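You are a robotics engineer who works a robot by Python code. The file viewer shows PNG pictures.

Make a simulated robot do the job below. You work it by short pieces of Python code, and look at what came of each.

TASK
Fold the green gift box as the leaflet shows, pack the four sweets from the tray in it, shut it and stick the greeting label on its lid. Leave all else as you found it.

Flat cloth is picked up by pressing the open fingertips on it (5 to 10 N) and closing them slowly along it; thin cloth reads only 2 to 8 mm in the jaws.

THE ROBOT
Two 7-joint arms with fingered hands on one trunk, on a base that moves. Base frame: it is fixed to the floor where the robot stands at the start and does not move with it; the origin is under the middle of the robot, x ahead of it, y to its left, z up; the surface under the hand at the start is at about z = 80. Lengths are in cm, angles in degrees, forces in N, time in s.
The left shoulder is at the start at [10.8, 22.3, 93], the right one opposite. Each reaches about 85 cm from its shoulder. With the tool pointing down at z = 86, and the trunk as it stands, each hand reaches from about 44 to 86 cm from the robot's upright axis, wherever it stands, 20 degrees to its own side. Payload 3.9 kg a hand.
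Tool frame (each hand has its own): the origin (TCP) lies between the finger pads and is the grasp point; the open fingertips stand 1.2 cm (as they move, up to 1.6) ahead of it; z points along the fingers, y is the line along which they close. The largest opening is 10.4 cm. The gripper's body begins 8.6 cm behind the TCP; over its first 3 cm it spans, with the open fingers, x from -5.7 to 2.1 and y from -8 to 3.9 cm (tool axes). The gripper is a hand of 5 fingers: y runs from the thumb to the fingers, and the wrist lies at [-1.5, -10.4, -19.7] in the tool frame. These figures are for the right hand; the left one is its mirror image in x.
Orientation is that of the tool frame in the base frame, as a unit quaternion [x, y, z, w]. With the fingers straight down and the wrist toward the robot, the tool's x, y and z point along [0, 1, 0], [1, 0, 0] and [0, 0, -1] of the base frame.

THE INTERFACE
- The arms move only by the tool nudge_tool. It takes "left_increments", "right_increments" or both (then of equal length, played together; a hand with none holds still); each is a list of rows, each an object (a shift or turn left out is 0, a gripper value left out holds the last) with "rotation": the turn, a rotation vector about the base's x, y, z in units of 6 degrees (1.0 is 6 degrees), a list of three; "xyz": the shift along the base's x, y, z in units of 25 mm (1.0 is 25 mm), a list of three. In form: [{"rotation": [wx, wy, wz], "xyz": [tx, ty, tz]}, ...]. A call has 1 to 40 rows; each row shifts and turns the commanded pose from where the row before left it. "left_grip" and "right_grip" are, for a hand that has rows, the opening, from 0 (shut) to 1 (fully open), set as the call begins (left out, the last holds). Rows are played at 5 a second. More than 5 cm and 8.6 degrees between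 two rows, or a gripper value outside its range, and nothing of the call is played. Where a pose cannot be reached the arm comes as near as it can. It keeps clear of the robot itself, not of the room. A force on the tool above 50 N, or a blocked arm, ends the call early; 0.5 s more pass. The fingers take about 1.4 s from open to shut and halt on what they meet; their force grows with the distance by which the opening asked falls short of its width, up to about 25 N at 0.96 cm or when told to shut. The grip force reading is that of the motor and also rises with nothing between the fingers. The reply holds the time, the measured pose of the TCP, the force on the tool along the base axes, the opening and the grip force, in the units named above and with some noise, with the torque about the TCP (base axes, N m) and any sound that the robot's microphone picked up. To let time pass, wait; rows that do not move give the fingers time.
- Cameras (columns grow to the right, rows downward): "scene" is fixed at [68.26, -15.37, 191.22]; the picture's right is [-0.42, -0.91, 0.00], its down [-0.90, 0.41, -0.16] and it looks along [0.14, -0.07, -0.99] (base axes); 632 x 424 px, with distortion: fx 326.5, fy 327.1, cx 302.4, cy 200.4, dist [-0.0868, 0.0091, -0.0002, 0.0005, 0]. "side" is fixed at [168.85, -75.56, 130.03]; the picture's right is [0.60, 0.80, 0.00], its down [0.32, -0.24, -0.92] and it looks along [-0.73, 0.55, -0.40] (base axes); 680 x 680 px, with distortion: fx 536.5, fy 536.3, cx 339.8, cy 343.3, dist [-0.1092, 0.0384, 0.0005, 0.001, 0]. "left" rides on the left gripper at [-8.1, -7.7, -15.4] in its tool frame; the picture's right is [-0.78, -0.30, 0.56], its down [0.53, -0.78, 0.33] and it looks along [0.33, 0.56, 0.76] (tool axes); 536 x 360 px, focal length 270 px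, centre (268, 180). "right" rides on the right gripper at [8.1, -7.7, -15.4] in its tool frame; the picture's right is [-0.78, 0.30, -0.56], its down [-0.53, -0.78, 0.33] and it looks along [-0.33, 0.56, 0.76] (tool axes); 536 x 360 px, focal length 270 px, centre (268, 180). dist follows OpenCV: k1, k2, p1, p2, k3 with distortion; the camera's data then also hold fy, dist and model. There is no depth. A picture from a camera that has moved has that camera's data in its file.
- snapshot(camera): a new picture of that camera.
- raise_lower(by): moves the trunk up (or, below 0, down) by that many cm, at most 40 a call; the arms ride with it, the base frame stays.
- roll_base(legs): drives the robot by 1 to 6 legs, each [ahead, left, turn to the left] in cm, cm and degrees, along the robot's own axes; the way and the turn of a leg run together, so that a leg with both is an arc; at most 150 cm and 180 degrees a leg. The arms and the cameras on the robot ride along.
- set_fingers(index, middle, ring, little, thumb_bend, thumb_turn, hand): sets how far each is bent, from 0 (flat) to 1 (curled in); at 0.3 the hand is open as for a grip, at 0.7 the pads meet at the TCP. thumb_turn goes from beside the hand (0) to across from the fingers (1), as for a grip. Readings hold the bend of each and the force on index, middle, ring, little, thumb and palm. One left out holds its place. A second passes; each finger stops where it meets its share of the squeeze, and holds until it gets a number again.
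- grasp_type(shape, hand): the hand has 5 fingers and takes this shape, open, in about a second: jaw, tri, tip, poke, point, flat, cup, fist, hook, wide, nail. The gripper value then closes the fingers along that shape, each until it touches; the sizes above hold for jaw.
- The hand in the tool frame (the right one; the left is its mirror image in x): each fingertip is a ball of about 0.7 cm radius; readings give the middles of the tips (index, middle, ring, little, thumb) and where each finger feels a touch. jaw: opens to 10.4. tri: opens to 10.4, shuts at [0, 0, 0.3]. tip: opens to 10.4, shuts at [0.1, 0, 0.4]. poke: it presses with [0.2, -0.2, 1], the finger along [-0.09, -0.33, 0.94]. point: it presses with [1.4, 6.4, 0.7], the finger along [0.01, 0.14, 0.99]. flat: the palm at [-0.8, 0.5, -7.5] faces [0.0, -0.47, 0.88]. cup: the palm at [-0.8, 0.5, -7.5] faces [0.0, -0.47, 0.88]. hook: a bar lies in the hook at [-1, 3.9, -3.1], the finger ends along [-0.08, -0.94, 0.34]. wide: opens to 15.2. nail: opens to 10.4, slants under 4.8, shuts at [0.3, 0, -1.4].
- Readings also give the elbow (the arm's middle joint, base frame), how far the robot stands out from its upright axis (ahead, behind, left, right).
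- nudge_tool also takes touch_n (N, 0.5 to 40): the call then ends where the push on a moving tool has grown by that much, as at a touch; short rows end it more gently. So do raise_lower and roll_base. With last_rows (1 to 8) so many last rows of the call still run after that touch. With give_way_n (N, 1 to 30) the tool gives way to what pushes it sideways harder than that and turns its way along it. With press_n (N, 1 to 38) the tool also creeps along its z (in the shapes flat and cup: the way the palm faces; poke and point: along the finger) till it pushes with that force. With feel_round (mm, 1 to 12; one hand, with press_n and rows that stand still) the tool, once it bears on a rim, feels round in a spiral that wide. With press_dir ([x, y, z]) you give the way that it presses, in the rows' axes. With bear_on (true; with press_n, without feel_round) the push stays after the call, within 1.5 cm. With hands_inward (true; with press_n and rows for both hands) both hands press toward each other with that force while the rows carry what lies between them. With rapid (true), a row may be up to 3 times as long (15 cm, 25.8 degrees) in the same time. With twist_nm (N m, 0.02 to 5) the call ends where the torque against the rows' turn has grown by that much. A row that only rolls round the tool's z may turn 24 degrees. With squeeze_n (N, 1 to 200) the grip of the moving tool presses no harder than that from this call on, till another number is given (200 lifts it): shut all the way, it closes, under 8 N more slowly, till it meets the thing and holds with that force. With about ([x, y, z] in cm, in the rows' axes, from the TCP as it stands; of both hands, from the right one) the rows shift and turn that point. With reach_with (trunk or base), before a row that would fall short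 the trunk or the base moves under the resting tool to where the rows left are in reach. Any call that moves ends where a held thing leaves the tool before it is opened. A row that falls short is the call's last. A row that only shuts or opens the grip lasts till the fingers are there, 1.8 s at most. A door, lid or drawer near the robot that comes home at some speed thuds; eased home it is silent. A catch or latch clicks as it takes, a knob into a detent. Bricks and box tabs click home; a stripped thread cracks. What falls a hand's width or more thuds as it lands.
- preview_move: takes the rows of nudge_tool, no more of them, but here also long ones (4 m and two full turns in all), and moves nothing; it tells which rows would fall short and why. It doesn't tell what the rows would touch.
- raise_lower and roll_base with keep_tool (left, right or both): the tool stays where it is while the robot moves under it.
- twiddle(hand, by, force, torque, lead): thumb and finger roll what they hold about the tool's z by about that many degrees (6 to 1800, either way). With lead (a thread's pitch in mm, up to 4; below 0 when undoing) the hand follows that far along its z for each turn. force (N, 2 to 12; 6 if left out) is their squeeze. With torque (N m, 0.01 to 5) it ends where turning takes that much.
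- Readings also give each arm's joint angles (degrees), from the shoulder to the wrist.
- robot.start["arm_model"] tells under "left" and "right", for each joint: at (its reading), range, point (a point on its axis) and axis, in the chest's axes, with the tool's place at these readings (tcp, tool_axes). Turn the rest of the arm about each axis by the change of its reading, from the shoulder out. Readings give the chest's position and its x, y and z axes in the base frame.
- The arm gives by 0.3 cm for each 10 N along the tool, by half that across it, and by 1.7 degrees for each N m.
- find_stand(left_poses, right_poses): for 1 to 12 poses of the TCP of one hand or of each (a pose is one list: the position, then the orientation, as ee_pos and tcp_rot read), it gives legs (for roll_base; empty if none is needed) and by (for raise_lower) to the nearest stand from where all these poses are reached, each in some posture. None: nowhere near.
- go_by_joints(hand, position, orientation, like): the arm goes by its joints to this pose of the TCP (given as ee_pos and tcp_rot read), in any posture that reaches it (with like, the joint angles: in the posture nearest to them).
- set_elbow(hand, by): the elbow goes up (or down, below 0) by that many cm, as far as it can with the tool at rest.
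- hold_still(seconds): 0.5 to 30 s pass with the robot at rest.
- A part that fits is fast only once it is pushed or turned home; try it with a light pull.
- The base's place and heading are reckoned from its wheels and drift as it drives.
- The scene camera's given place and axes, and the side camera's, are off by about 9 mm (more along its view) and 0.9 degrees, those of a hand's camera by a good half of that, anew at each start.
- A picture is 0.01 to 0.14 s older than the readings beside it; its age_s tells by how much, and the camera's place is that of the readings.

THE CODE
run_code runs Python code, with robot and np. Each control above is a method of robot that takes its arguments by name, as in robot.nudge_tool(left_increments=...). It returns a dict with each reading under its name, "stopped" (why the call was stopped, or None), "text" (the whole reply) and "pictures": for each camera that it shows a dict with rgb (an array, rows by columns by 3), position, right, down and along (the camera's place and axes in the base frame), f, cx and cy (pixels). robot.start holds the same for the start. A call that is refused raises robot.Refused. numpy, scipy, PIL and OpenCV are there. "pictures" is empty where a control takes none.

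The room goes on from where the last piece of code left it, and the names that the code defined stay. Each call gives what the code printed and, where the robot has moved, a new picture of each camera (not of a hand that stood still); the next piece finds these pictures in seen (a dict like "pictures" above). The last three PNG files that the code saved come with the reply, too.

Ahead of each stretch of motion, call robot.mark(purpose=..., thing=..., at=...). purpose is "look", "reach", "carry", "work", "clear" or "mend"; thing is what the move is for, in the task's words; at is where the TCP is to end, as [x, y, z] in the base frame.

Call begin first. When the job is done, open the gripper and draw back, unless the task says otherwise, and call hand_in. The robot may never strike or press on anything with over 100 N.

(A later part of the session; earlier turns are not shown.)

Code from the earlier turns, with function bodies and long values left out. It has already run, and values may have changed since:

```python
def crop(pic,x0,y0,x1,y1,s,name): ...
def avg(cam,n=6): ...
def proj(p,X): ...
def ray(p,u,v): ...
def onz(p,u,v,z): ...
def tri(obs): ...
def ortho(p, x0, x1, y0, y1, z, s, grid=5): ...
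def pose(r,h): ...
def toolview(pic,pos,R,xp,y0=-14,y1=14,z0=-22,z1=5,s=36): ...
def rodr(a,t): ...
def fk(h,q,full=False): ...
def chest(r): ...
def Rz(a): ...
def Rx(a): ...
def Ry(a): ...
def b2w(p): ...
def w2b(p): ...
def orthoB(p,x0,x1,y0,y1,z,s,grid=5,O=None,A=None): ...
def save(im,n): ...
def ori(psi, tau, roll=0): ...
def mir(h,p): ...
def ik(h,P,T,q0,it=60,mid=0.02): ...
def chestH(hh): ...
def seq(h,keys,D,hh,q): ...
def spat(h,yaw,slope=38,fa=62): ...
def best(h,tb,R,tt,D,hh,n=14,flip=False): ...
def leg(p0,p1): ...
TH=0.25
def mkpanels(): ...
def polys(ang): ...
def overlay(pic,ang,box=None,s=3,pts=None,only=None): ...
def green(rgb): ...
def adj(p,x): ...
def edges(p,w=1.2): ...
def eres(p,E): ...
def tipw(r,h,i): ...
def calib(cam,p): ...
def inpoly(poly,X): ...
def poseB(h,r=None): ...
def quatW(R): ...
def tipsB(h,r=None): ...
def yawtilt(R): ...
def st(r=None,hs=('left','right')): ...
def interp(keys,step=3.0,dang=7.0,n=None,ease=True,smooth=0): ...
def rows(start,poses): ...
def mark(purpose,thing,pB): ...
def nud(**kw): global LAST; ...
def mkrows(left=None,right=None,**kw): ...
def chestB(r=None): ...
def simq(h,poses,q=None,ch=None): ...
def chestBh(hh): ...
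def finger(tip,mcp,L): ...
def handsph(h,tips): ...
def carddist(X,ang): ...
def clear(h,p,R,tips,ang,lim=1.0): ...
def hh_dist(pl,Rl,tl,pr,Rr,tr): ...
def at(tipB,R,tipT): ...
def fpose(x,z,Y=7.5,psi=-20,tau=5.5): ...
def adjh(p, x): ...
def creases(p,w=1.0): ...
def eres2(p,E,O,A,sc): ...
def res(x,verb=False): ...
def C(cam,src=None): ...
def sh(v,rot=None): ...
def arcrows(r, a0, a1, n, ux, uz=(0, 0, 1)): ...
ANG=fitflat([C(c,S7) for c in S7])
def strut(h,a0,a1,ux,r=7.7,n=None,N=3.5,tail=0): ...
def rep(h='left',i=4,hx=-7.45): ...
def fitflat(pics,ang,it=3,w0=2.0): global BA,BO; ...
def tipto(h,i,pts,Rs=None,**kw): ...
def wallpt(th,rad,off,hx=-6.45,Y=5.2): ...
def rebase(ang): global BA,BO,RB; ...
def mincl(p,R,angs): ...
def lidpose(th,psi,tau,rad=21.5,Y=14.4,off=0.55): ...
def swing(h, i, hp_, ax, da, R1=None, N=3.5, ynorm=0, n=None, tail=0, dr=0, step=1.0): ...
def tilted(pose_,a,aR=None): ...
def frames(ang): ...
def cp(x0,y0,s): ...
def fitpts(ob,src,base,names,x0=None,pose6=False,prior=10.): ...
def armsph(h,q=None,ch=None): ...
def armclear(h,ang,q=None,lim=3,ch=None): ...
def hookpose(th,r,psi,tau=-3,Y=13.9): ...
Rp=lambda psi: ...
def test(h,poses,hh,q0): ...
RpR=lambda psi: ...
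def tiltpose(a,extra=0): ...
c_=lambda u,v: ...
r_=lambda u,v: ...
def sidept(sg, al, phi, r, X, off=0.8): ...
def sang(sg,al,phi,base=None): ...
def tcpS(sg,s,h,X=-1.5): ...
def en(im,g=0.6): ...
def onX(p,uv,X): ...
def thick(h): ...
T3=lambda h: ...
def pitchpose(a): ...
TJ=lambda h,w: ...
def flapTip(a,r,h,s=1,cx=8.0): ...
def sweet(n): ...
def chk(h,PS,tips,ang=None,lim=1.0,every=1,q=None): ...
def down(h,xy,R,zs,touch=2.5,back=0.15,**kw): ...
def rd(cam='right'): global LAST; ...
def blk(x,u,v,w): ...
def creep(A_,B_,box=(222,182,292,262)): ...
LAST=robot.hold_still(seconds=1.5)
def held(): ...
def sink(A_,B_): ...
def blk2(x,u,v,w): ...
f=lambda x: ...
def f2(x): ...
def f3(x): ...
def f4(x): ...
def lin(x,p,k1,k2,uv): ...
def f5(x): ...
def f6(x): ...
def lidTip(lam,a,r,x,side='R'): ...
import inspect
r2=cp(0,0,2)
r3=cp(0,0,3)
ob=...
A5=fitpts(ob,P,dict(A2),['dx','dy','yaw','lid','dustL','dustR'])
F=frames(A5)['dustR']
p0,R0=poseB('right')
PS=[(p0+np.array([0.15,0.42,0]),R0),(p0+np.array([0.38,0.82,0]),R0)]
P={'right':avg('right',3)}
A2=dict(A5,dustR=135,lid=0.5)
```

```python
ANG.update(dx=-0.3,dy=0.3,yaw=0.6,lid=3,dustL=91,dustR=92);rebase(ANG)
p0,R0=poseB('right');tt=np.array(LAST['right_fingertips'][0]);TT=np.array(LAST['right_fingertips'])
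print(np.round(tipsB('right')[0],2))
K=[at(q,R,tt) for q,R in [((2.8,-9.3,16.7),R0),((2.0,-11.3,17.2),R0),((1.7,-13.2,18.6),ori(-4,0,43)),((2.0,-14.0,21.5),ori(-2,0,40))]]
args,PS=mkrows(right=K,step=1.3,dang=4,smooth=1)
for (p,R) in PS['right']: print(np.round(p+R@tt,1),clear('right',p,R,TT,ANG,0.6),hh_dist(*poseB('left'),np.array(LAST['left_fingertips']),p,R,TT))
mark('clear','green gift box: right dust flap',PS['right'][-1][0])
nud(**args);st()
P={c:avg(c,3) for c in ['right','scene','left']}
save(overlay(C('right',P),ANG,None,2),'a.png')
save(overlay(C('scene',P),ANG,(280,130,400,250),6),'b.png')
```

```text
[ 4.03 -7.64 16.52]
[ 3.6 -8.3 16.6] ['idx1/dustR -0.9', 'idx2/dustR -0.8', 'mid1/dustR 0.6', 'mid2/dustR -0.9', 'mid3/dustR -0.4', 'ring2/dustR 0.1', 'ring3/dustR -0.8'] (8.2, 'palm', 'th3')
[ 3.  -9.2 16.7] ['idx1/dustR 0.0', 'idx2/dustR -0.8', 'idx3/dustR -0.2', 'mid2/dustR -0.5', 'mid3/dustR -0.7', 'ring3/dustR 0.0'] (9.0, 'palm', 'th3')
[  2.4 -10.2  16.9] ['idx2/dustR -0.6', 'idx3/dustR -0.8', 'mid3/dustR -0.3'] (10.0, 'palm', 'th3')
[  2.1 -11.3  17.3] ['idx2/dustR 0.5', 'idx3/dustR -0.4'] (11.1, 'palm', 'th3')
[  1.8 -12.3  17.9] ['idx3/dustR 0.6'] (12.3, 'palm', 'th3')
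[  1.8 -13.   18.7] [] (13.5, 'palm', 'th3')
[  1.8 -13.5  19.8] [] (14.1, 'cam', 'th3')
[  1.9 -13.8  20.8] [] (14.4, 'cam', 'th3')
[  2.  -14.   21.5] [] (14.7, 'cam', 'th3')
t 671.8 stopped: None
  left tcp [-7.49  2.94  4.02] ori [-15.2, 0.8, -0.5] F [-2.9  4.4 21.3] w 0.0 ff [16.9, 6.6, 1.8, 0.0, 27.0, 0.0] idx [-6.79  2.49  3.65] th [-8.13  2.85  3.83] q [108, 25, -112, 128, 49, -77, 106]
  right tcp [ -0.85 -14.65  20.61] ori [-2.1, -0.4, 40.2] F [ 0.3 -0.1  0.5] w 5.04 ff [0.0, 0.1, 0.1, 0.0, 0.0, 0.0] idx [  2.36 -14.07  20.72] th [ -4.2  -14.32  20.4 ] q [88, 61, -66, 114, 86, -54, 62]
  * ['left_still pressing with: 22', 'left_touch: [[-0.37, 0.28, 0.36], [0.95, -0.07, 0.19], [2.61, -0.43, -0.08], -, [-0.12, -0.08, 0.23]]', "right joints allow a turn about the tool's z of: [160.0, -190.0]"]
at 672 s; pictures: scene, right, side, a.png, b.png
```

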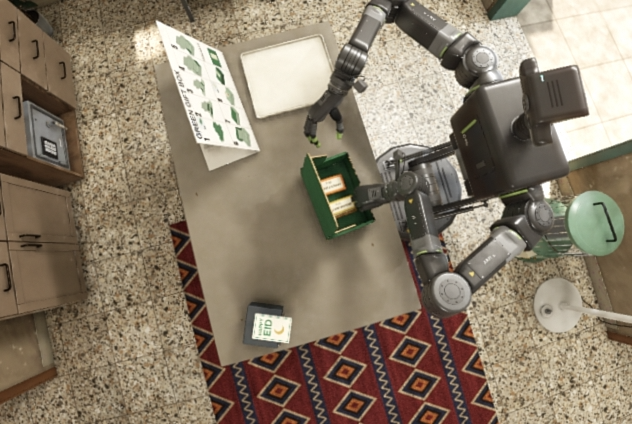

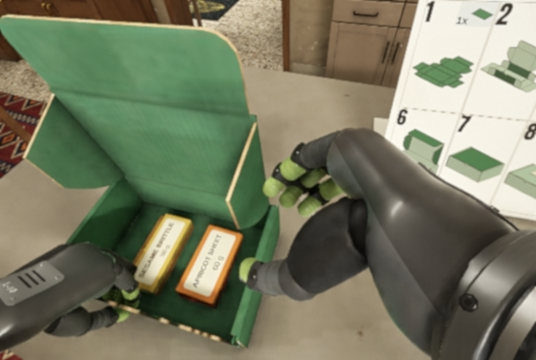

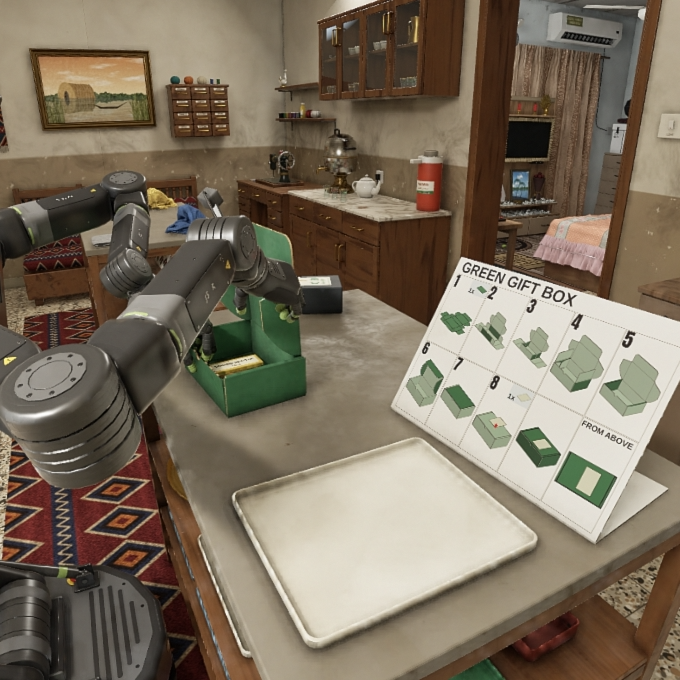

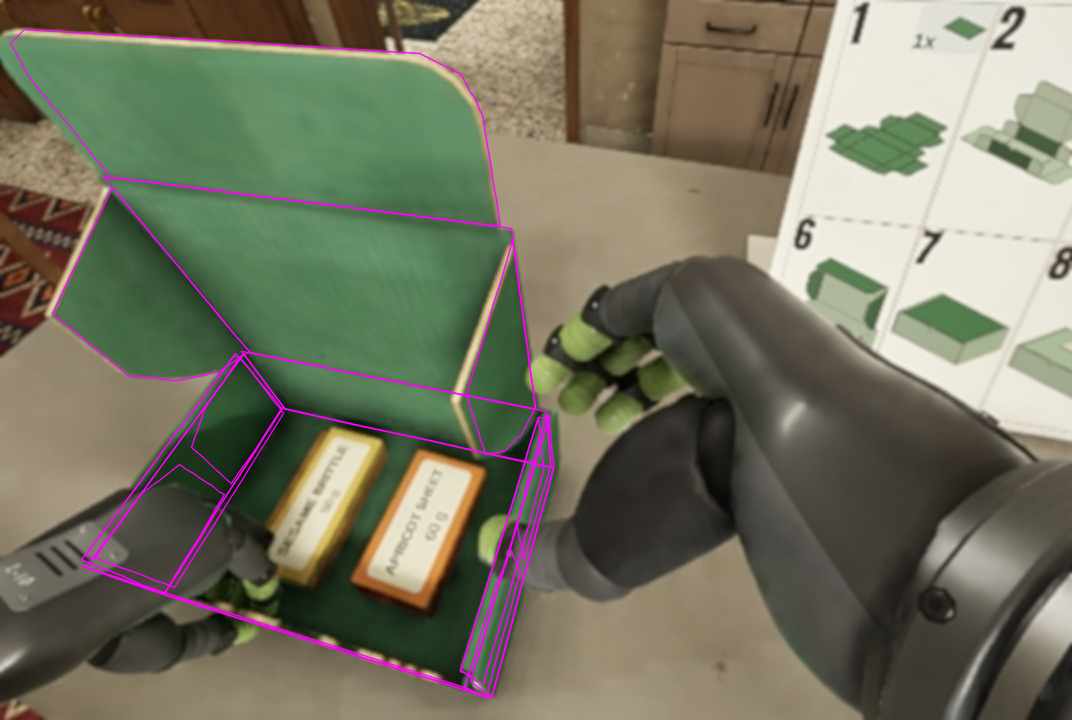

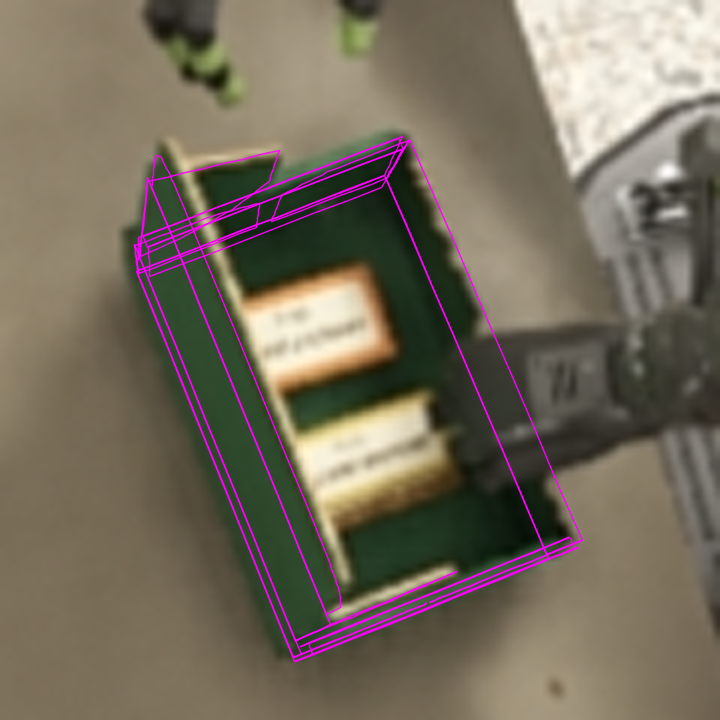

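```python
P['side']=avg('side',3)
ob=[('right','lid',(30.8,11.05),r2(103,178)),('right','lid',(30.8,-11.05),r2(512,230)),('right','dustL',(30.1,11.05),r2(109,190)),('right','dustL',(27.75,17.85),r2(48,314)),
('right','dustR',(30.1,-11.05),r2(509,246)),('right','dustR',(27.75,-17.85),r2(456,398)),('right','dustR',(22.3,-17.85),r2(478,455)),('right','dustL',(22.3,17.85),r2(128,377)),
('right','sideR',(7.75,-19.85),r2(552,414)),('right','sideR',(-7.75,-19.85),r2(493,697)),
('scene','dustL',(27.75,17.85),cp(280,130,6)(456,571)),('scene','dustR',(27.75,-17.85),cp(280,130,6)(278,151)),('scene','sideR',(7.75,-19.85),cp(280,130,6)(128,232))]
A5=fitpts(ob,P,dict(ANG),['dx','dy','yaw','lid','dustL','dustR'])
save(overlay(C('left',P),A5,None,2),'a.png')
save(overlay(C('side',P),A5,(170,200,350,430),4),'b.png')
save(overlay(C('scene',P),A5,(280,130,400,250),6),'c.png')
print(chestB()[0], LAST.get('elbow'), [k for k in LAST if k!='pictures'])
```

```text
rms 2.33 {'dx': np.float64(-0.0), 'dy': np.float64(-0.2), 'yaw': np.float64(-0.0), 'lid': np.float64(3.7), 'dustL': np.float64(89.3), 'dustR': np.float64(96.2)} []
[-48.1951852    5.48313415  29.2       ] None ['stopped', 'text', 't', 'left_ee_pos', 'left_tcp_rot', 'left_force', 'left_still pressing with', 'left_moment', 'left_gripper_width', 'left_finger_force', 'left_shape', 'left_bend', 'left_finger forces', 'left_fingertips', 'left_touch', 'left_joint angles', 'left_elbow', 'right_ee_pos', 'right_tcp_rot', 'right_force', 'right_moment', 'right_gripper_width', 'right_finger_force', 'right_shape', 'right_bend', 'right_finger forces', 'right_fingertips', 'right_joint angles', 'right_elbow', "right joints allow a turn about the tool's z of", 'trunk travel left (down, up)', 'robot x, y, heading', 'stands out', 'chest position', 'chest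 axes']
at 672 s; pictures: a.png, b.png, c.png
```

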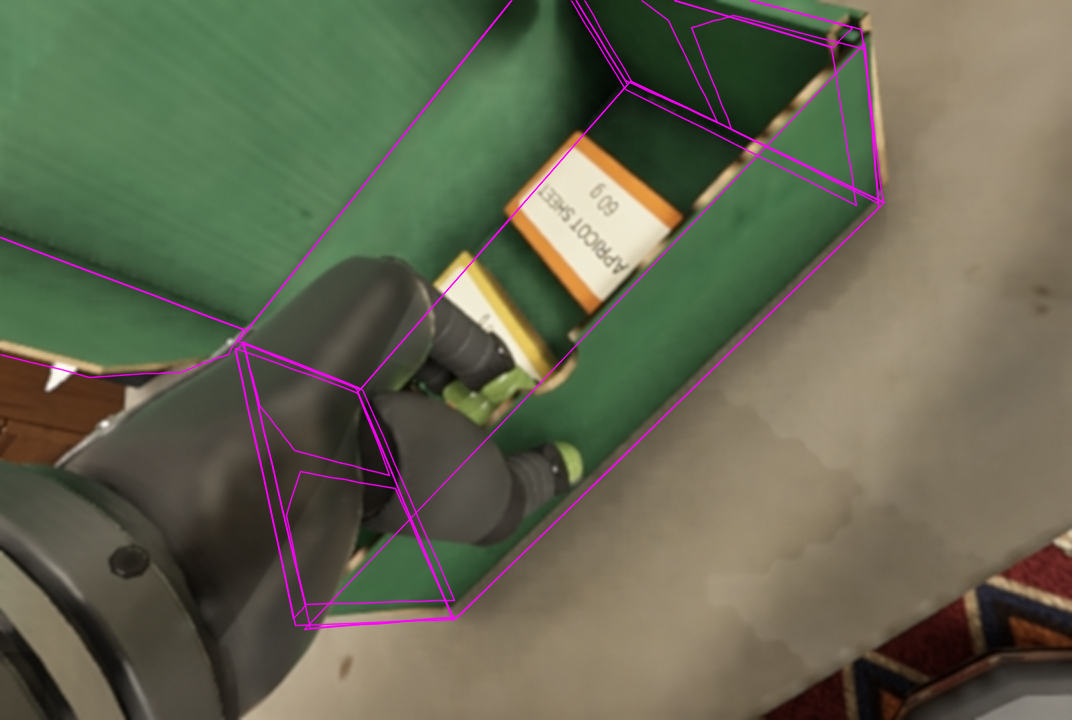

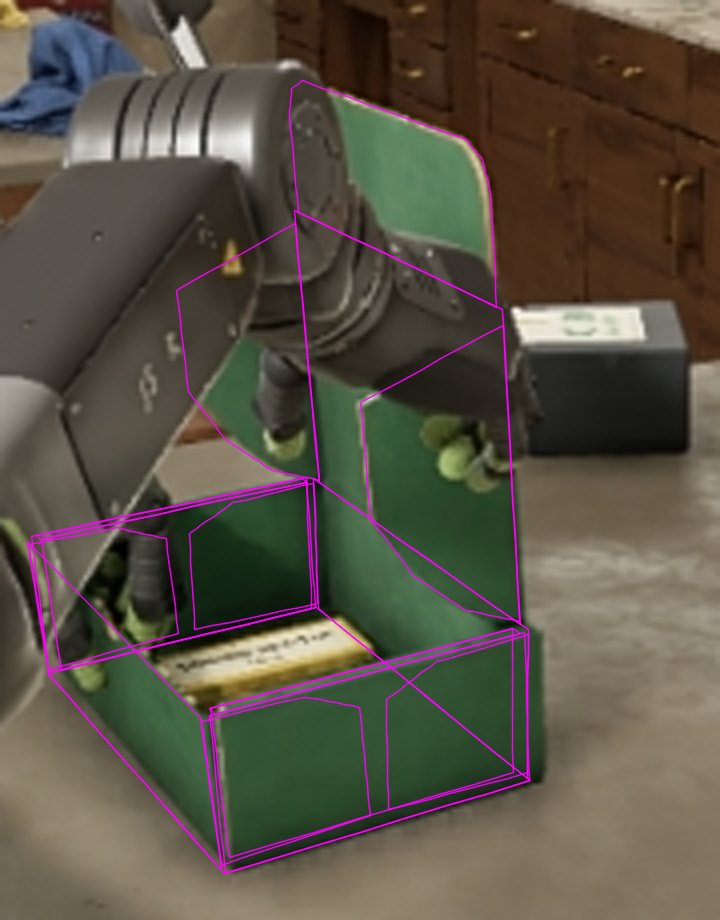

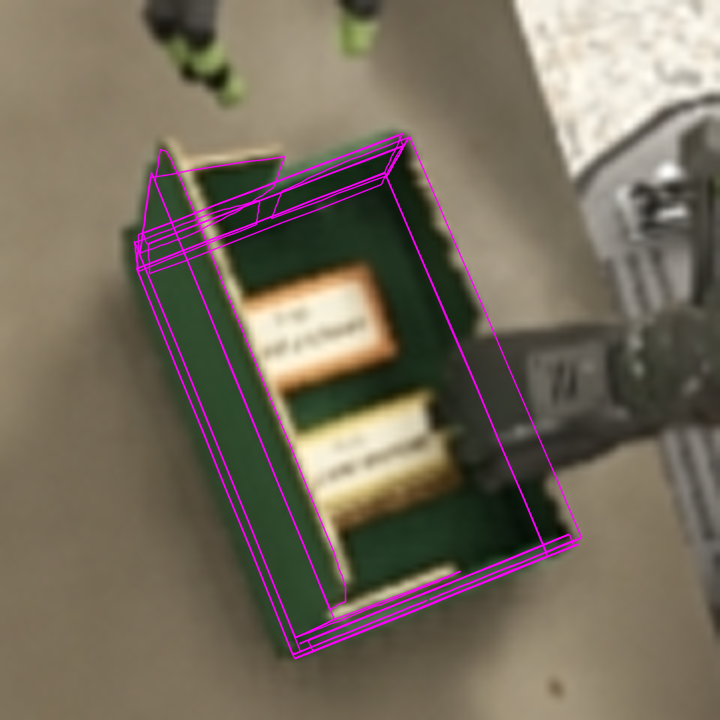

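```python
ANG.update(dx=0.05,dy=-0.15,yaw=0,lid=5,dustL=90,dustR=95.5,tuck=0);rebase(ANG)
def lidA(th,phi=0,**k): return dict(ANG,lid=180-ANG['back']-th,tuck=phi,**k)
def tuckPt(th,phi,r,y,off=0.85):
    F=frames(lidA(th,phi))['tuck'];return F[0]@[30.8+r,y,TH/2-off]+F[1]
p0,R0=poseB('right');tt=np.array(LAST['right_fingertips'][0]);TT=np.array(LAST['right_fingertips']);TL=np.array(LAST['left_fingertips'])
print(np.round(tuckPt(87,0,5.8,-2),2))
RH=ori(4,5,20)
K=[at(q,R,tt) for q,R in [((5.0,-14.5,25),ori(0,1,35)),((8.6,-13,28.2),ori(2,3,28)),((9.2,-7,28.8),ori(4,5,22)),((8.8,-2.5,28.8),RH)]]
args,PS=mkrows(right=K,step=2.6,dang=5,smooth=1)
q=chk('right',PS['right'],TT,ANG,1.0,3)
for th in (87,75,65,55,45,35,25,15,5,0):
    p,R=at(tuckPt(th,0,5.6,-2),RH,tt);qq=simq('right',[(p,R)],q)[0];q=qq[0]
    A_=lidA(th)
    print(th,np.round(p+R@tt,1),qq,clear('right',p,R,TT,A_,0.7),hh_dist(*poseB('left'),TL,p,R,TT),[x for x in clear('left',*poseB('left'),TL,A_,3) if 'tuck' in x or 'lid' in x or 'dust' in x])
```

```text
[ 7.82 -2.   28.94]
0 [ -0.  -14.7  22. ] ([90, 59, -65, 111, 88, -57, 59], 0.0, 0) [] []
3 [  4.4 -13.8  27.2] ([100, 47, -66, 98, 86, -68, 54], 0.0, 0) [] []
4 [  5.4 -12.1  28.1] ([102, 43, -67, 96, 84, -70, 54], 0.0, 0) ['idx3/tuck 0.9'] []
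6 [ 5.9 -7.2 28.6] ([106, 36, -70, 96, 78, -72, 59], 0.0, 0) [] []
8 [ 5.6 -3.3 28.7] ([108, 30, -73, 95, 76, -74, 63], 0.0, 0) ['idx3/tuck 1.0'] []
87 [ 7.8 -2.  28.7] ([108, 31, -73, 98, 76, -74, 66], 0.0, 0) ['idx2/tuck 0.6', 'idx3/tuck 0.0', 'lit2/tuck 0.6', 'lit3/tuck 0.4', 'mid3/tuck 0.1', 'ring3/tuck 0.1'] (15.2, 'palm', 'th3') []
75 [ 3.5 -2.  28.2] ([109, 34, -73, 108, 76, -76, 72], 0.0, 0) ['idx3/tuck 0.0', 'lit3/tuck 0.3', 'mid3/tuck 0.0', 'ring3/tuck -0.0'] (12.2, 'wristj', 'th3') []
65 [ 0.  -2.  27.1] ([109, 37, -73, 116, 76, -77, 78], 0.0, 0) ['idx3/tuck 0.0', 'lit3/tuck 0.3', 'mid3/tuck -0.1', 'ring3/tuck -0.2'] (9.4, 'wristj', 'th3') []
55 [-3.2 -2.  25.4] ([109, 40, -74, 124, 75, -77, 83], 0.0, 0) ['idx3/tuck 0.0', 'lit3/tuck 0.2', 'mid3/tuck -0.2', 'ring3/tuck -0.3'] (6.5, 'cam', 'th3') ['lit1/dustL 2.8', 'palm/dustL 2.7']
45 [-6.1 -2.  23.2] ([108, 42, -75, 131, 72, -77, 89], 0.0, 0) ['idx3/tuck 0.0', 'lit3/tuck 0.1', 'mid3/tuck -0.2', 'ring3/tuck -0.4'] (2.9, 'cam', 'th3') ['lit1/dustL 2.8', 'palm/dustL 2.5']
35 [-8.5 -2.  20.5] ([106, 44, -77, 138, 68, -77, 94], 0.0, 0) ['idx3/tuck 0.0', 'lit3/tuck 0.1', 'mid3/tuck -0.3', 'ring3/tuck -0.5'] (-0.2, 'cam', 'th3') ['idx1/lid 3.0', 'lit1/lid 2.4', 'mid1/lid 2.5', 'palm/lid 1.5', 'ring1/lid 2.3', 'palm/tuck 1.9', 'wrist/tuck 0.3', 'wristj/tuck 2.4', 'lit1/dustL 2.8', 'lit2/dustL 2.9', 'palm/dustL 2.5']
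25 [-10.5  -2.   17.5] ([103, 45, -80, 143, 62, -77, 98], 0.0, 0) ['idx3/tuck 0.0', 'lit3/tuck -0.0', 'mid3/tuck -0.4', 'ring3/tuck -0.6'] (-1.6, 'cam', 'th2') ['idx1/lid 0.6', 'lit1/lid 0.2', 'mid1/lid 0.2', 'palm/lid -0.8', 'ring1/lid 0.1', 'brk/tuck 2.8', 'idx1/tuck 1.2', 'lit1/tuck 1.6', 'mid1/tuck 1.2', 'palm/tuck -0.9', 'ring1/tuck 1.4', 'th1/tuck 1.4', 'wrist/tuck -3.3', 'wristj/tuck 2.8', 'lit1/dustL 2.8', 'lit2/dustL 2.9', 'palm/dustL 2.4']
15 [-11.8  -2.   14.1] ([101, 44, -84, 144, 57, -76, 100], 0.8, 2) ['idx3/tuck 0.0', 'lit3/tuck -0.1', 'mid3/tuck -0.4', 'ring2/tuck 0.7', 'ring3/tuck -0.7'] (-0.7, 'cam', 'th1') ['idx1/lid -1.1', 'idx2/lid 2.7', 'lit1/lid -0.8', 'lit2/lid 1.6', 'mid1/lid -0.8', 'mid2/lid 2.6', 'palm/lid -0.8', 'ring1/lid -0.7', 'ring2/lid 2.4', 'th1/lid 2.1', 'idx1/tuck 0.4', 'lit1/tuck 1.3', 'lit2/tuck 2.5', 'mid1/tuck 1.0', 'palm/tuck -0.7', 'ring1/tuck 1.3', 'th1/tuck -1.6', 'th2/tuck 2.5', 'wrist/tuck -0.6', 'lit1/dustL 2.8', 'lit2/dustL 2.9', 'palm/dustL 2.6']
5 [-12.6  -2.   10.5] ([97, 44, -89, 144, 50, -74, 101], 1.3, 4) ['idx3/tuck 0.0', 'lit3/tuck -0.1', 'mid3/tuck -0.4', 'ring2/tuck 0.5', 'ring3/tuck -0.8'] (-0.7, 'cam', 'palm') ['idx1/lid -0.9', 'idx2/lid 0.4', 'lit1/lid -0.8', 'lit2/lid -0.7', 'lit3/lid 1.5', 'mid1/lid -1.0', 'mid2/lid 0.4', 'palm/lid 1.7', 'ring1/lid -0.8', 'ring2/lid 0.2', 'ring3/lid 3.0', 'th1/lid 2.7', 'th2/lid 2.8', 'idx1/tuck 0.7', 'idx2/tuck 1.3', 'lit1/tuck 1.0', 'lit2/tuck 1.1', 'lit3/tuck 2.0', 'mid1/tuck 1.5', 'mid2/tuck 2.1', 'palm/tuck 1.9', 'ring1/tuck 1.7', 'ring2/tuck 2.1', 'th1/tuck -1.7', 'th2/tuck -1.0', 'th3/tuck 2.3', 'lit1/dustL 2.8', 'lit2/dustL 2.9']
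0 [-12.8  -2.    8.7] ([94, 44, -92, 144, 46, -73, 101], 1.4, 4) ['idx3/tuck 0.0', 'lit3/tuck -0.2', 'mid3/tuck -0.4', 'ring2/tuck 0.4', 'ring3/tuck -0.8'] (-0.2, 'cam', 'palm') ['idx1/lid -0.9', 'idx2/lid -0.8', 'idx3/lid 1.9', 'lit1/lid -0.2', 'lit2/lid -0.8', 'lit3/lid 0.3', 'mid1/lid -0.8', 'mid2/lid -0.7', 'mid3/lid 2.1', 'palm/lid 2.8', 'ring1/lid -0.9', 'ring2/lid -0.8', 'ring3/lid 1.8', 'th2/lid 2.1', 'th3/lid 2.3', 'idx1/tuck 0.7', 'idx2/tuck 0.8', 'idx3/tuck 2.1', 'lit1/tuck 1.2', 'lit2/tuck 0.8', 'lit3/tuck 1.0', 'mid1/tuck 1.6', 'mid2/tuck 1.6', 'mid3/tuck 2.4', 'ring1/tuck 1.7', 'ring2/tuck 1.6', 'ring3/tuck 2.2', 'th1/tuck -0.0', 'th2/tuck -0.8', 'th3/tuck 0.7', 'lit1/dustL 2.9', 'lit2/dustL 2.9']
at 672 s; pictures: none, as the robot has not moved
```

```python
from scipy.optimize import brentq
EDGE=np.array([-8.15,0,7.85])
def thWall(phi):
    def f(th):
        F=frames(lidA(th,phi))['tuck'];return (F[0].T@(EDGE-F[1]))[2]-TH
    return brentq(f,-8,45)
for phi in (0,10,20,30,40,50,60,70,80,90,95):
    th=thWall(phi);F=frames(lidA(th,phi))['tuck'];print(phi,round(th,1),'d',round((F[0].T@(EDGE-F[1]))[0]-30.8,2),np.round(tuckPt(th,phi,5.5,0),2))
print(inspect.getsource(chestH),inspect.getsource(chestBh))
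TO=np.array([[0.6,5.9,0.3],[-1.1,5.9,0.4],[-2.8,6,0],[-4.3,5.7,-1.9],[0,-6,0.2]]);th_=TO[4]
path=[(87,0,5.9,0),(70,5,5.9,3),(55,8,5.9,8),(35,8,5.9,14),(15,8,5.8,20),(1,10,5.8,24),(2,30,5.6,27),(5,50,5.4,29),(13,70,5.2,30),(22,90,5.1,30),(29,104,5,30),(24,100,5,30)]
c,Rc=chestB();fw=Rc[:,0].copy();fw[2]=0;fw/=np.linalg.norm(fw)
for psi,roll in((0,0),(0,15),(15,10),(-10,15)):
 for nm,ch in [('now',(c,Rc)),('back8',(c-8*fw,Rc)),('back14',(c-14*fw,Rc)),('hh24',chestBh(24))]:
  PSx=[at(tuckPt(a_,b_,r_,0),ori(psi,t_,roll),th_) for a_,b_,r_,t_ in path]
  o=simq('right',PSx,[108,31,-73,98,76,-74,66],ch)
  print(psi,roll,nm,'maxerr',max(x[1] for x in o),o[0][0],o[6][0],o[10][0])
```

```text
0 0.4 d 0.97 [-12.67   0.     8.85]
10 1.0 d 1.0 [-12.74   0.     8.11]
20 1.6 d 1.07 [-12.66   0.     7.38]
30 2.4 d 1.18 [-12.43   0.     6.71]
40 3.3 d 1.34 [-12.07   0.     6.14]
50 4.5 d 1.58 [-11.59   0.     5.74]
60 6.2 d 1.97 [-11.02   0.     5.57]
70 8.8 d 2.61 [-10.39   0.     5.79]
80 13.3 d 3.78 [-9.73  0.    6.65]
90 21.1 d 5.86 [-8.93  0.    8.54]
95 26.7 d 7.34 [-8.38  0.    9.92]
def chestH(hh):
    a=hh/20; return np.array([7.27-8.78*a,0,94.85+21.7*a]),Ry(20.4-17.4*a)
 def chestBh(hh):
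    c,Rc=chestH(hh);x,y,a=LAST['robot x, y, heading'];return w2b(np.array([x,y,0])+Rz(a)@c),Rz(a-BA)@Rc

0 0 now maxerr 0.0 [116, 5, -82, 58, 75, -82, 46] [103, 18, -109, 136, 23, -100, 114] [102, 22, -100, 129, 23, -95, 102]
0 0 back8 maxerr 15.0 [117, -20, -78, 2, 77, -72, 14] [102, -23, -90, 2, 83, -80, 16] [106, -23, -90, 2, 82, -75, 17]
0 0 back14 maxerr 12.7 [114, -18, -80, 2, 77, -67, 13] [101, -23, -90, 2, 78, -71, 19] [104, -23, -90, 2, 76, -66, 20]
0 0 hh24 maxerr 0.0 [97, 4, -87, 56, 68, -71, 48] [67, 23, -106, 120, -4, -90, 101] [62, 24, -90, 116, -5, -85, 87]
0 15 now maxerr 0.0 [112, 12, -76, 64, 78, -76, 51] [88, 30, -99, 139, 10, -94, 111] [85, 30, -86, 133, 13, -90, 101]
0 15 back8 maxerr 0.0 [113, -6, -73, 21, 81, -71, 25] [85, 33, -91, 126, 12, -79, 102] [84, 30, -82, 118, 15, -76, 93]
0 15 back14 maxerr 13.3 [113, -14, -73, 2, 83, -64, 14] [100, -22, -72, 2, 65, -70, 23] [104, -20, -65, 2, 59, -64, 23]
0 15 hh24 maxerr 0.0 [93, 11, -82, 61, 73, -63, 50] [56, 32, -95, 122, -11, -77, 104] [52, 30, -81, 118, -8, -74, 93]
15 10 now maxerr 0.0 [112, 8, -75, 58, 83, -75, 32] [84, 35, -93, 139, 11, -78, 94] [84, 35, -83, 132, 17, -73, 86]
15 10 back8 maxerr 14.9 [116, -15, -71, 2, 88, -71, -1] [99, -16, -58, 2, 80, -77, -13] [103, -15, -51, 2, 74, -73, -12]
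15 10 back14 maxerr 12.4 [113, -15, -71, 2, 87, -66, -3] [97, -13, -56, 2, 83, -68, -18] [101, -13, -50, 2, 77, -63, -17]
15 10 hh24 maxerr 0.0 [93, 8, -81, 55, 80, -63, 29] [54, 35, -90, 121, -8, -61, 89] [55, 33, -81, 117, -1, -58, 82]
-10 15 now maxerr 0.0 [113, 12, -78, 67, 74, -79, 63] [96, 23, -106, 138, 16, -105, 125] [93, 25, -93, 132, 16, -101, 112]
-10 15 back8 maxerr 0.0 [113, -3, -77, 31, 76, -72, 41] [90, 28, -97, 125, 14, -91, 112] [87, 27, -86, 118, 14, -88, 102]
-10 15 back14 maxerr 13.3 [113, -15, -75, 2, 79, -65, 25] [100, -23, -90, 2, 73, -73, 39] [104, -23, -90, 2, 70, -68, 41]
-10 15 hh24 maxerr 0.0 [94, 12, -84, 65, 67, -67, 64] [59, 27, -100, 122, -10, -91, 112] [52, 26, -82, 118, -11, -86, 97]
at 672 s; pictures: none, as the robot has not moved
```

```python
YT=0.5
def thPose(th,phi,r,tau,roll=12,psi=0,y=None,off=0.85): return at(tuckPt(th,phi,r,YT if y is None else y,off),ori(psi,tau,roll),th_)
p0,R0=poseB('right')
K=[at(q,R,th_) for q,R in [((2.0,-15.6,25.8),ori(0,0,32)),((8.6,-13.5,28.8),ori(0,0,22)),((9.6,-6,29.0),ori(0,0,15)),((8.9,YT,29.0),ori(0,0,12))]]
args,PS=mkrows(right=K,step=2.8,dang=5,smooth=1)
q=chk('right',PS['right'],TO,ANG,1.3,3)
for a_,b_,t_ in [(87,0,0),(78,4,1),(70,6,3),(62,8,5),(55,8,7),(50,8,9),(45,8,10)]:
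    p,R=thPose(a_,b_,5.9,t_);qq=simq('right',[(p,R)],q)[0];q=qq[0];A_=lidA(a_,b_)
    print(a_,np.round(p+R@th_,1),qq,clear('right',p,R,TO,A_,0.7),hh_dist(*poseB('left'),TL,p,R,TO),[x for x in clear('left',*poseB('left'),TL,A_,3.5) if 'tuck' in x or 'lid' in x])
print(robot.preview_move(**args)['text'])
```

```text
0 [  0.5 -14.7  21.5] ([89, 58, -66, 110, 88, -56, 59], 0.0, 0) [] []
3 [  7.1 -15.4  25.4] ([97, 46, -66, 91, 89, -66, 48], 0.0, 0) [] []
6 [ 13.7 -13.4  28.6] ([105, 30, -69, 69, 84, -73, 40], 0.0, 0) [] []
7 [ 14.8 -11.4  29. ] ([107, 25, -71, 65, 83, -74, 40], 0.0, 0) ['th3/tuck 1.2'] []
9 [15.4 -6.2 29.2] ([110, 17, -74, 62, 79, -76, 43], 0.0, 0) [] []
11 [15.1 -1.2 29.2] ([112, 10, -76, 59, 77, -77, 47], 0.0, 0) ['th3/tuck 1.3'] []
12 [14.9  0.5 29.2] ([112, 8, -77, 59, 77, -77, 48], 0.0, 0) ['th3/tuck 1.1'] []
87 [ 7.8  0.5 29. ] ([113, 10, -77, 63, 77, -77, 50], 0.0, 0) ['th2/tuck 0.7', 'th3/tuck 0.0'] (18.8, 'palm', 'th3') []
78 [ 4.1  0.5 28.7] ([113, 15, -78, 76, 76, -79, 59], 0.0, 0) ['th3/tuck 0.0'] (16.5, 'palm', 'th3') []
70 [ 1.   0.5 27.9] ([113, 20, -79, 87, 74, -79, 66], 0.0, 0) ['th3/tuck 0.0'] (13.9, 'wrist', 'th3') []
62 [-1.9  0.5 26.6] ([114, 23, -80, 97, 72, -79, 74], 0.0, 0) ['th3/tuck 0.0'] (11.0, 'wrist', 'th3') []
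55 [-4.1  0.5 25.3] ([114, 25, -81, 105, 69, -79, 80], 0.0, 0) ['th3/tuck 0.0'] (8.7, 'wrist', 'th3') []
50 [-5.5  0.5 24.1] ([114, 27, -82, 111, 66, -80, 84], 0.0, 0) ['th3/tuck 0.0'] (7.1, 'wrist', 'th3') []
45 [-6.9  0.5 22.9] ([113, 28, -83, 115, 64, -80, 88], 0.0, 0) ['th3/tuck 0.0'] (5.5, 'wrist', 'th3') ['wrist/tuck 3.1']
every row is in reach
right fingertips at the last pose, as now bent (base frame): [[80.7, -16.7, 109.1], [82.2, -16.8, 108.9], [84.0, -16.9, 108.8], [85.8, -16.9, 109.7], [80.8, -23.2, 109.1]]
at 672 s; pictures: scene, side
```

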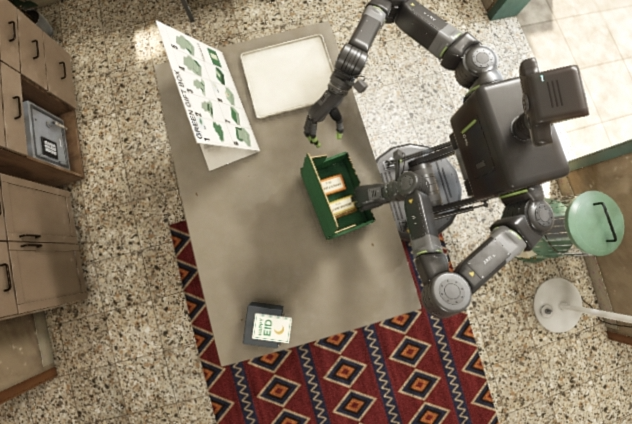

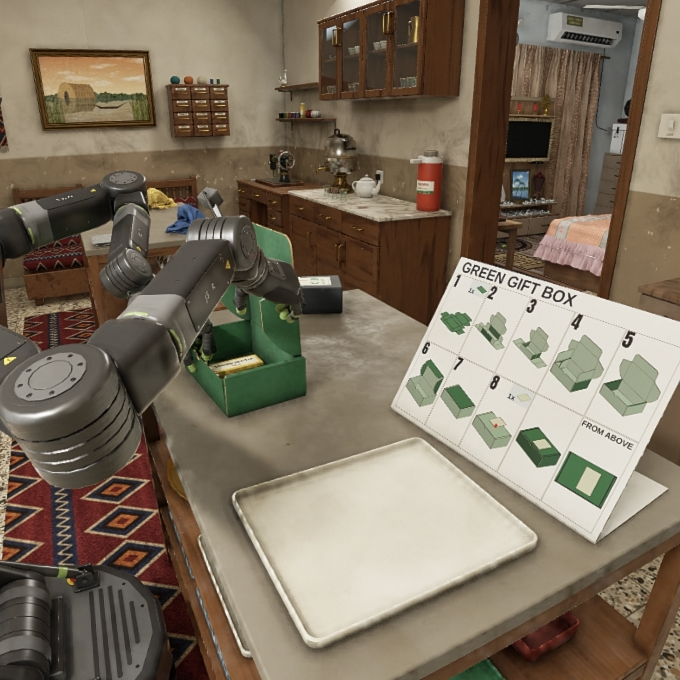

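```python
A_=lidA(58,7);pr,Rr=thPose(58,7,5.9,6)
pl,Rl=poseB('left')
TW=lambda w:mir('left',np.array([[0.56,w/2+.6,0.4-max(0,w-10.4)*.37],[-1.1,w/2+.65,0.4-max(0,w-10.4)*.35],[-2.7,w/2+.8,-max(0,w-10.4)*.3],[-4.2,w/2+.9,-1.3-max(0,w-10.4)*.4],[0.1,-w/2-.7,0.3-max(0,w-10.4)*.35]]))
KL=[((-7.9,3.0,7.0),ori(-15,0,0)),((-9.5,4.0,10.2),ori(-18,0,-5)),((-11.0,10,11.0),ori(-22,0,-12)),((-10,17,11.5),ori(-20,0,-22)),((-3,19,11.5),ori(-10,0,-32)),((8,18,10),ori(0,0,-40))]
args2,PS2=mkrows(left=[(np.array(a_),b_) for a_,b_ in KL],step=2.6,dang=6,smooth=1)
qs=simq('left',PS2['left'])
for (p,R),qq in zip(PS2['left'],qs): print(np.round(p,1),qq,clear('left',p,R,TW(2.5),A_,1.5),armclear('left',A_,qq[0],2),hh_dist(p,R,TW(2.5),pr,Rr,TO))
print(robot.preview_move(**args2)['text'])
# backstop
for psi,tau,roll in [(0,0,-45),(-15,0,-45),(0,-10,-50),(0,0,-55)]:
    T_=TW(10.4);p,R=at((8.9,1.5,5.5),ori(psi,tau,roll),T_[4]);print('BS',psi,tau,roll,np.round(p,1),simq('left',[(p,R)],qs[-1][0]))
    for a_,b_,r_,t_ in path[3:]:
        print('   ',a_,clear('left',p,R,T_,lidA(a_,b_),1.0),hh_dist(p,R,T_,*thPose(a_,b_,r_,t_),TO))
```

```text
[-7.8  3.1  5.6] ([108, 26, -107, 128, 52, -80, 103], 0.0, 0) ['idx3/front 1.0', 'mid3/front 1.5', 'th3/front 0.9'] [] (8.9, 'wrist', 'th3')
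[-8.4  3.4  7.7] ([109, 28, -103, 130, 56, -81, 101], 0.0, 0) ['idx2/front 1.3', 'idx3/front 0.4', 'mid3/front 0.9', 'th3/front 1.4'] [] (8.0, 'palm', 'th3')
[-9.3  4.3  9.5] ([109, 33, -100, 133, 57, -79, 98], 0.0, 0) ['idx3/front 0.6', 'mid3/front 0.7', 'ring3/front 1.3'] [] (6.9, 'palm', 'th3')
[-10.    6.2  10.4] ([108, 40, -97, 137, 58, -76, 94], 0.0, 0) ['idx3/front 1.5', 'mid3/front 1.2', 'lit1/dustL 0.5', 'lit2/dustL 0.6'] [] (7.5, 'palm', 'th3')
[-10.6   8.6  10.8] ([106, 49, -95, 140, 59, -72, 89], 0.0, 0) ['lit1/dustL 0.9', 'lit2/dustL 1.0', 'ring1/dustL 0.5', 'ring2/dustL 0.6'] [] (9.2, 'palm', 'th3')
[-10.7  11.1  11.1] ([104, 57, -93, 142, 61, -67, 83], 0.0, 0) ['mid1/dustL 1.2', 'mid2/dustL 1.3', 'ring1/dustL 1.4'] [] (11.3, 'palm', 'th3')
[-10.5  13.7  11.3] ([101, 66, -90, 143, 64, -62, 77], 0.0, 0) [] [] (13.7, 'palm', 'th3')
[-9.8 15.9 11.4] ([98, 73, -88, 141, 68, -56, 70], 0.0, 0) [] [] (15.9, 'palm', 'th3')
[-8.1 17.3 11.5] ([96, 77, -87, 138, 71, -52, 67], 0.0, 0) [] [] (17.2, 'cam', 'cam')
[-5.8 18.2 11.5] ([93, 78, -85, 134, 72, -49, 66], 0.0, 0) [] [] (17.2, 'cam', 'cam')
[-3.4 18.7 11.4] ([90, 77, -84, 130, 73, -46, 67], 0.0, 0) [] [] (17.4, 'cam', 'cam')
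[-0.9 18.8 11.2] ([88, 76, -83, 126, 72, -44, 68], 0.0, 0) [] [] (17.5, 'cam', 'cam')
[ 1.7 18.6 10.9] ([86, 73, -82, 122, 71, -42, 69], 0.0, 0) [] [] (17.8, 'cam', 'cam')
[ 4.2 18.3 10.5] ([84, 70, -81, 117, 71, -41, 70], 0.0, 0) [] [] (18.3, 'cam', 'cam')
[ 6.4 18.1 10.2] ([83, 68, -79, 113, 70, -39, 72], 0.0, 0) [] [] (18.7, 'cam', 'th3')
[ 8. 18. 10.] ([82, 66, -78, 110, 70, -39, 72], 0.0, 0) [] [] (18.8, 'cam', 'th3')
every row is in reach
left fingertips at the last pose, as now bent (base frame): [[63.7, -24.8, 88.4], [62.5, -25.0, 87.7], [61.0, -25.3, 86.9], [59.1, -24.9, 86.7], [63.4, -26.0, 88.5]]
BS 0 0 -45 [14.8  1.8  5.6] [([78, 37, -79, 89, 53, -37, 85], 0.0, 0)]
    35 ['th2/back 0.3', 'th3/back 0.1', 'th2/lid 0.5', 'th3/lid 0.7'] (5.1, 'cam', 'idx3')
    15 ['th2/back 0.3', 'th3/back 0.1', 'th2/lid 0.5', 'th3/lid 0.7'] (8.8, 'cam', 'idx3')
    1 ['th2/back 0.3', 'th3/back 0.1', 'th2/lid 0.5', 'th3/lid 0.7'] (11.6, 'th2', 'idx3')
    2 ['th2/back 0.3', 'th3/back 0.1', 'th2/lid 0.5', 'th3/lid 0.7'] (11.0, 'th2', 'idx3')
    5 ['th2/back 0.3', 'th3/back 0.1', 'th2/lid 0.5', 'th3/lid 0.7'] (10.2, 'th2', 'idx3')
    13 ['th2/back 0.3', 'th3/back 0.1', 'th2/lid 0.5', 'th3/lid 0.7'] (10.0, 'th2', 'idx3')
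    22 ['th2/back 0.3', 'th3/back 0.1', 'th2/lid 0.5', 'th3/lid 0.7'] (8.8, 'cam', 'idx2')
    29 ['th2/back 0.3', 'th3/back 0.1', 'th2/lid 0.5', 'th3/lid 0.7'] (7.3, 'cam', 'idx2')
    24 ['th2/back 0.3', 'th3/back 0.1', 'th2/lid 0.5', 'th3/lid 0.7'] (8.2, 'cam', 'idx2')
BS -15 0 -45 [14.7  0.2  5.6] [([80, 33, -79, 77, 87, -33, 46], 0.0, 0)]
    35 ['th2/back 0.7', 'th3/back 0.1', 'th2/lid 0.8'] (6.4, 'cam', 'idx3')
    15 ['th2/back 0.7', 'th3/back 0.1', 'th2/lid 0.8'] (10.1, 'cam', 'idx3')
    1 ['th2/back 0.7', 'th3/back 0.1', 'th2/lid 0.8'] (11.9, 'th3', 'idx3')
    2 ['th2/back 0.7', 'th3/back 0.1', 'th2/lid 0.8'] (11.1, 'th3', 'idx3')
    5 ['th2/back 0.7', 'th3/back 0.1', 'th2/lid 0.8'] (10.4, 'th3', 'idx3')
    13 ['th2/back 0.7', 'th3/back 0.1', 'th2/lid 0.8'] (10.3, 'th2', 'idx3')
    22 ['th2/back 0.7', 'th3/back 0.1', 'th2/lid 0.8'] (9.9, 'cam', 'idx3')
    29 ['th2/back 0.7', 'th3/back 0.1', 'th2/lid 0.8'] (8.4, 'cam', 'idx3')
    24 ['th2/back 0.7', 'th3/back 0.1', 'th2/lid 0.8'] (9.3, 'cam', 'idx2')
BS 0 -10 -50 [14.8  1.   5. ] [([78, 35, -78, 79, 83, -33, 59], 0.0, 0)]
    35 ['th2/back 0.7', 'th3/back 0.1', 'th2/lid 0.9'] (8.1, 'cam', 'idx3')
    15 ['th2/back 0.7', 'th3/back 0.1', 'th2/lid 0.9'] (11.6, 'cam', 'idx3')
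    1 ['th2/back 0.7', 'th3/back 0.1', 'th2/lid 0.9'] (11.9, 'th3', 'idx3')
    2 ['th2/back 0.7', 'th3/back 0.1', 'th2/lid 0.9'] (11.1, 'th3', 'idx3')
    5 ['th2/back 0.7', 'th3/back 0.1', 'th2/lid 0.9'] (10.4, 'th3', 'idx3')
    13 ['th2/back 0.7', 'th3/back 0.1', 'th2/lid 0.9'] (10.5, 'th3', 'idx3')
    22 ['th2/back 0.7', 'th3/back 0.1', 'th2/lid 0.9'] (10.4, 'th2', 'idx3')
    29 ['th2/back 0.7', 'th3/back 0.1', 'th2/lid 0.9'] (9.6, 'cam', 'idx3')
    24 ['th2/back 0.7', 'th3/back 0.1', 'th2/lid 0.9'] (10.0, 'th2', 'idx3')
BS 0 0 -55 [14.8  1.8  5.6] [([74, 39, -77, 88, 55, -26, 86], 0.0, 0)]
    35 ['th1/back 0.9', 'th2/back 0.3', 'th3/back 0.1', 'wrist/back 0.5', 'th1/lid 0.9', 'th2/lid 0.6', 'th3/lid 0.8', 'wrist/lid 0.8', 'wrist/dustL 0.8', 'wrist/ebL 0.8', 'wrist/sideL 0.6', 'wrist/spL 0.7', 'wrist/inL 0.9'] (7.8, 'cam', 'idx3')
    15 ['th1/back 0.9', 'th2/back 0.3', 'th3/back 0.1', 'wrist/back 0.5', 'th1/lid 0.9', 'th2/lid 0.6', 'th3/lid 0.8', 'wrist/lid 0.8', 'wrist/dustL 0.8', 'wrist/ebL 0.8', 'wrist/sideL 0.6', 'wrist/spL 0.7', 'wrist/inL 0.9'] (10.3, 'cam', 'idx3')
    1 ['th1/back 0.9', 'th2/back 0.3', 'th3/back 0.1', 'wrist/back 0.5', 'th1/lid 0.9', 'th2/lid 0.6', 'th3/lid 0.8', 'wrist/lid 0.8', 'wrist/dustL 0.9', 'wrist/ebL 0.8', 'wrist/sideL 0.6', 'wrist/spL 0.7', 'wrist/inL 0.9'] (11.8, 'th2', 'idx3')
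    2 ['th1/back 0.9', 'th2/back 0.3', 'th3/back 0.1', 'wrist/back 0.5', 'th1/lid 0.9', 'th2/lid 0.6', 'th3/lid 0.8', 'wrist/lid 0.8', 'wrist/dustL 0.9', 'wrist/ebL 0.8', 'wrist/sideL 0.6', 'wrist/spL 0.7', 'wrist/inL 0.9'] (11.1, 'th3', 'idx3')
    5 ['th1/back 0.9', 'th2/back 0.3', 'th3/back 0.1', 'wrist/back 0.5', 'th1/lid 0.9', 'th2/lid 0.6', 'th3/lid 0.8', 'wrist/lid 0.8', 'wrist/dustL 0.9', 'wrist/ebL 0.8', 'wrist/sideL 0.6', 'wrist/spL 0.7', 'wrist/inL 0.9'] (10.4, 'th3', 'idx3')
    13 ['th1/back 0.9', 'th2/back 0.3', 'th3/back 0.1', 'wrist/back 0.5', 'th1/lid 0.9', 'th2/lid 0.6', 'th3/lid 0.8', 'wrist/lid 0.8', 'wrist/dustL 0.8', 'wrist/ebL 0.8', 'wrist/sideL 0.6', 'wrist/spL 0.7', 'wrist/inL 0.9'] (10.3, 'th2', 'idx3')
    22 ['th1/back 0.9', 'th2/back 0.3', 'th3/back 0.1', 'wrist/back 0.5', 'th1/lid 0.9', 'th2/lid 0.6', 'th3/lid 0.8', 'wrist/lid 0.8', 'wrist/dustL 0.8', 'wrist/ebL 0.8', 'wrist/sideL 0.6', 'wrist/spL 0.7', 'wrist/inL 0.9'] (10.3, 'th2', 'idx3')
    29 ['th1/back 0.9', 'th2/back 0.3', 'th3/back 0.1', 'wrist/back 0.5', 'th1/lid 0.9', 'th2/lid 0.6', 'th3/lid 0.8', 'wrist/lid 0.8', 'wrist/dustL 0.8', 'wrist/ebL 0.8', 'wrist/sideL 0.6', 'wrist/spL 0.7', 'wrist/inL 0.9'] (9.1, 'cam', 'idx3')
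    24 ['th1/back 0.9', 'th2/back 0.3', 'th3/back 0.1', 'wrist/back 0.5', 'th1/lid 0.9', 'th2/lid 0.6', 'th3/lid 0.8', 'wrist/lid 0.8', 'wrist/dustL 0.8', 'wrist/ebL 0.8', 'wrist/sideL 0.6', 'wrist/spL 0.7', 'wrist/inL 0.9'] (9.8, 'cam', 'idx2')
at 672 s; pictures: scene, side
```

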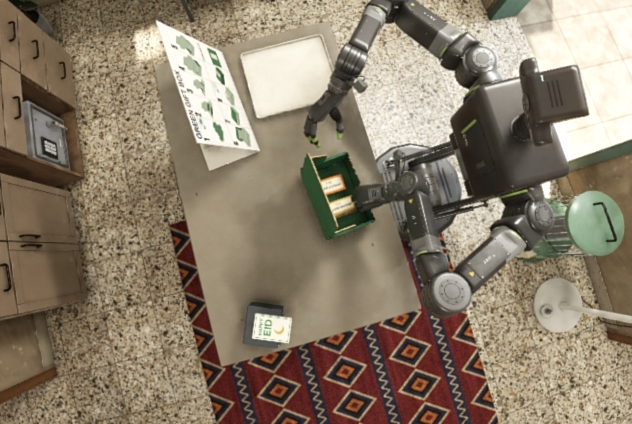

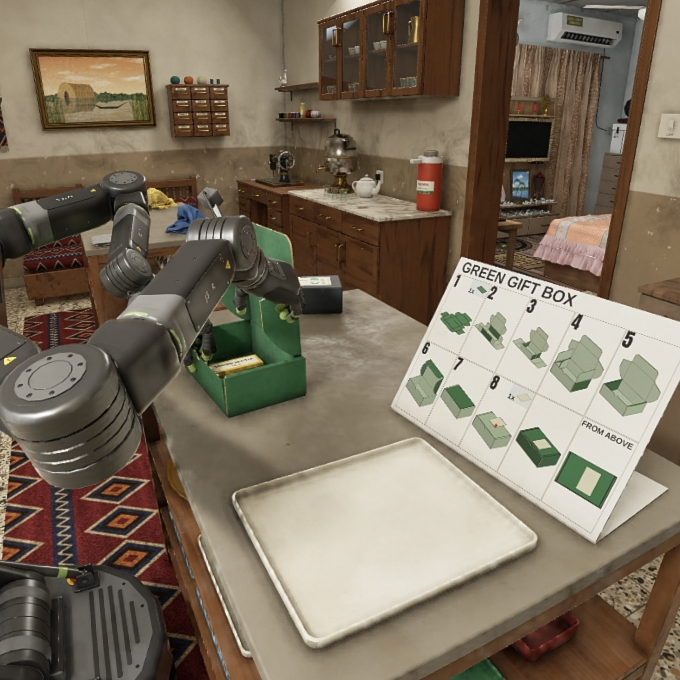

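```python
mark('reach','green gift box: lid',PS['right'][-1][0])
nud(**args,right_grip=1.0);st(hs=('right',))
th_=np.array(LAST['right_fingertips'][4]);TO=np.array(LAST['right_fingertips']);print(TO)
assert max(LAST['right_finger forces'])<1.5
K=[thPose(a_,b_,5.85,t_) for a_,b_,t_ in [(87,0,0),(80,3,1),(73,6,2.5),(66,7,4),(60,8,5.5)]]
a2,PSx=mkrows(right=K,step=1.1,dang=5,smooth=1)
mark('work','green gift box: lid',K[-1][0])
nud(**a2);st()
P={c:avg(c,3) for c in ['right','scene','left','side']}
A_=lidA(60,8)
save(np.vstack([overlay(C('right',P),A_,None,2),overlay(C('left',P),A_,None,2)]),'a.png')
save(overlay(C('side',P),A_,(170,200,350,430),4),'b.png')
```

```text
t 675.7 stopped: None
  right tcp [14.78  0.41 29.39] ori [-0.1, -0.2, 11.7] F [-0.5  0.9  0.7] w 9.64 ff [0.0, 0.0, 0.0, 0.1, 0.1, 0.0] idx [20.51  1.08 29.27] th [ 8.9   0.38 29.23] q [114, 8, -79, 60, 79, -76, 49]
  * ['left_still pressing with: 22', 'left_touch: [[-0.38, 0.25, 0.47], [0.95, -0.1, 0.21], [2.6, -0.49, -0.14], -, [-0.21, -0.1, 0.19]]', "right joints allow a turn about the tool's z of: [50.0, -70.0]"]
[[ 0.64  5.73  0.24]
 [-1.13  5.84  0.4 ]
 [-2.84  5.96 -0.01]
 [-4.29  5.68 -1.96]
 [-0.07 -5.88  0.17]]
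t 679.0 stopped: None
  left tcp [-7.49  3.09  3.47] ori [-15.1, 0.4, -0.1] F [-0.8  0.9 17.7] w 0.0 ff [16.7, 6.7, 1.8, 0.1, 25.2, 0.1] idx [-6.79  2.64  3.1 ] th [-8.16  2.83  3.18] q [107, 24, -112, 127, 48, -77, 106]
  right tcp [ 3.23  0.47 27.  ] ori [-0.1, 5.6, 12.0] F [ 1.6 -0.7  1.5] w 9.28 ff [0.0, 0.1, 0.0, 0.1, 1.3, 0.0] idx [ 8.96  1.02 27.43] th [-2.2   0.68 26.34] q [112, 24, -79, 101, 70, -80, 76]
  * ['left_still pressing with: 22', 'left_touch: [[-0.4, 0.26, 0.38], [1.06, -0.12, 0.2], [2.56, -0.47, -0.09], -, [-0.31, -0.17, 0.21]]', 'right_touch: [-, -, -, -, [0.3, -6.07, 0.87]]', "right joints allow a turn about the tool's z of: [120.0, -150.0]"]
at 686 s; pictures: scene, right, left, side, a.png, b.png
```

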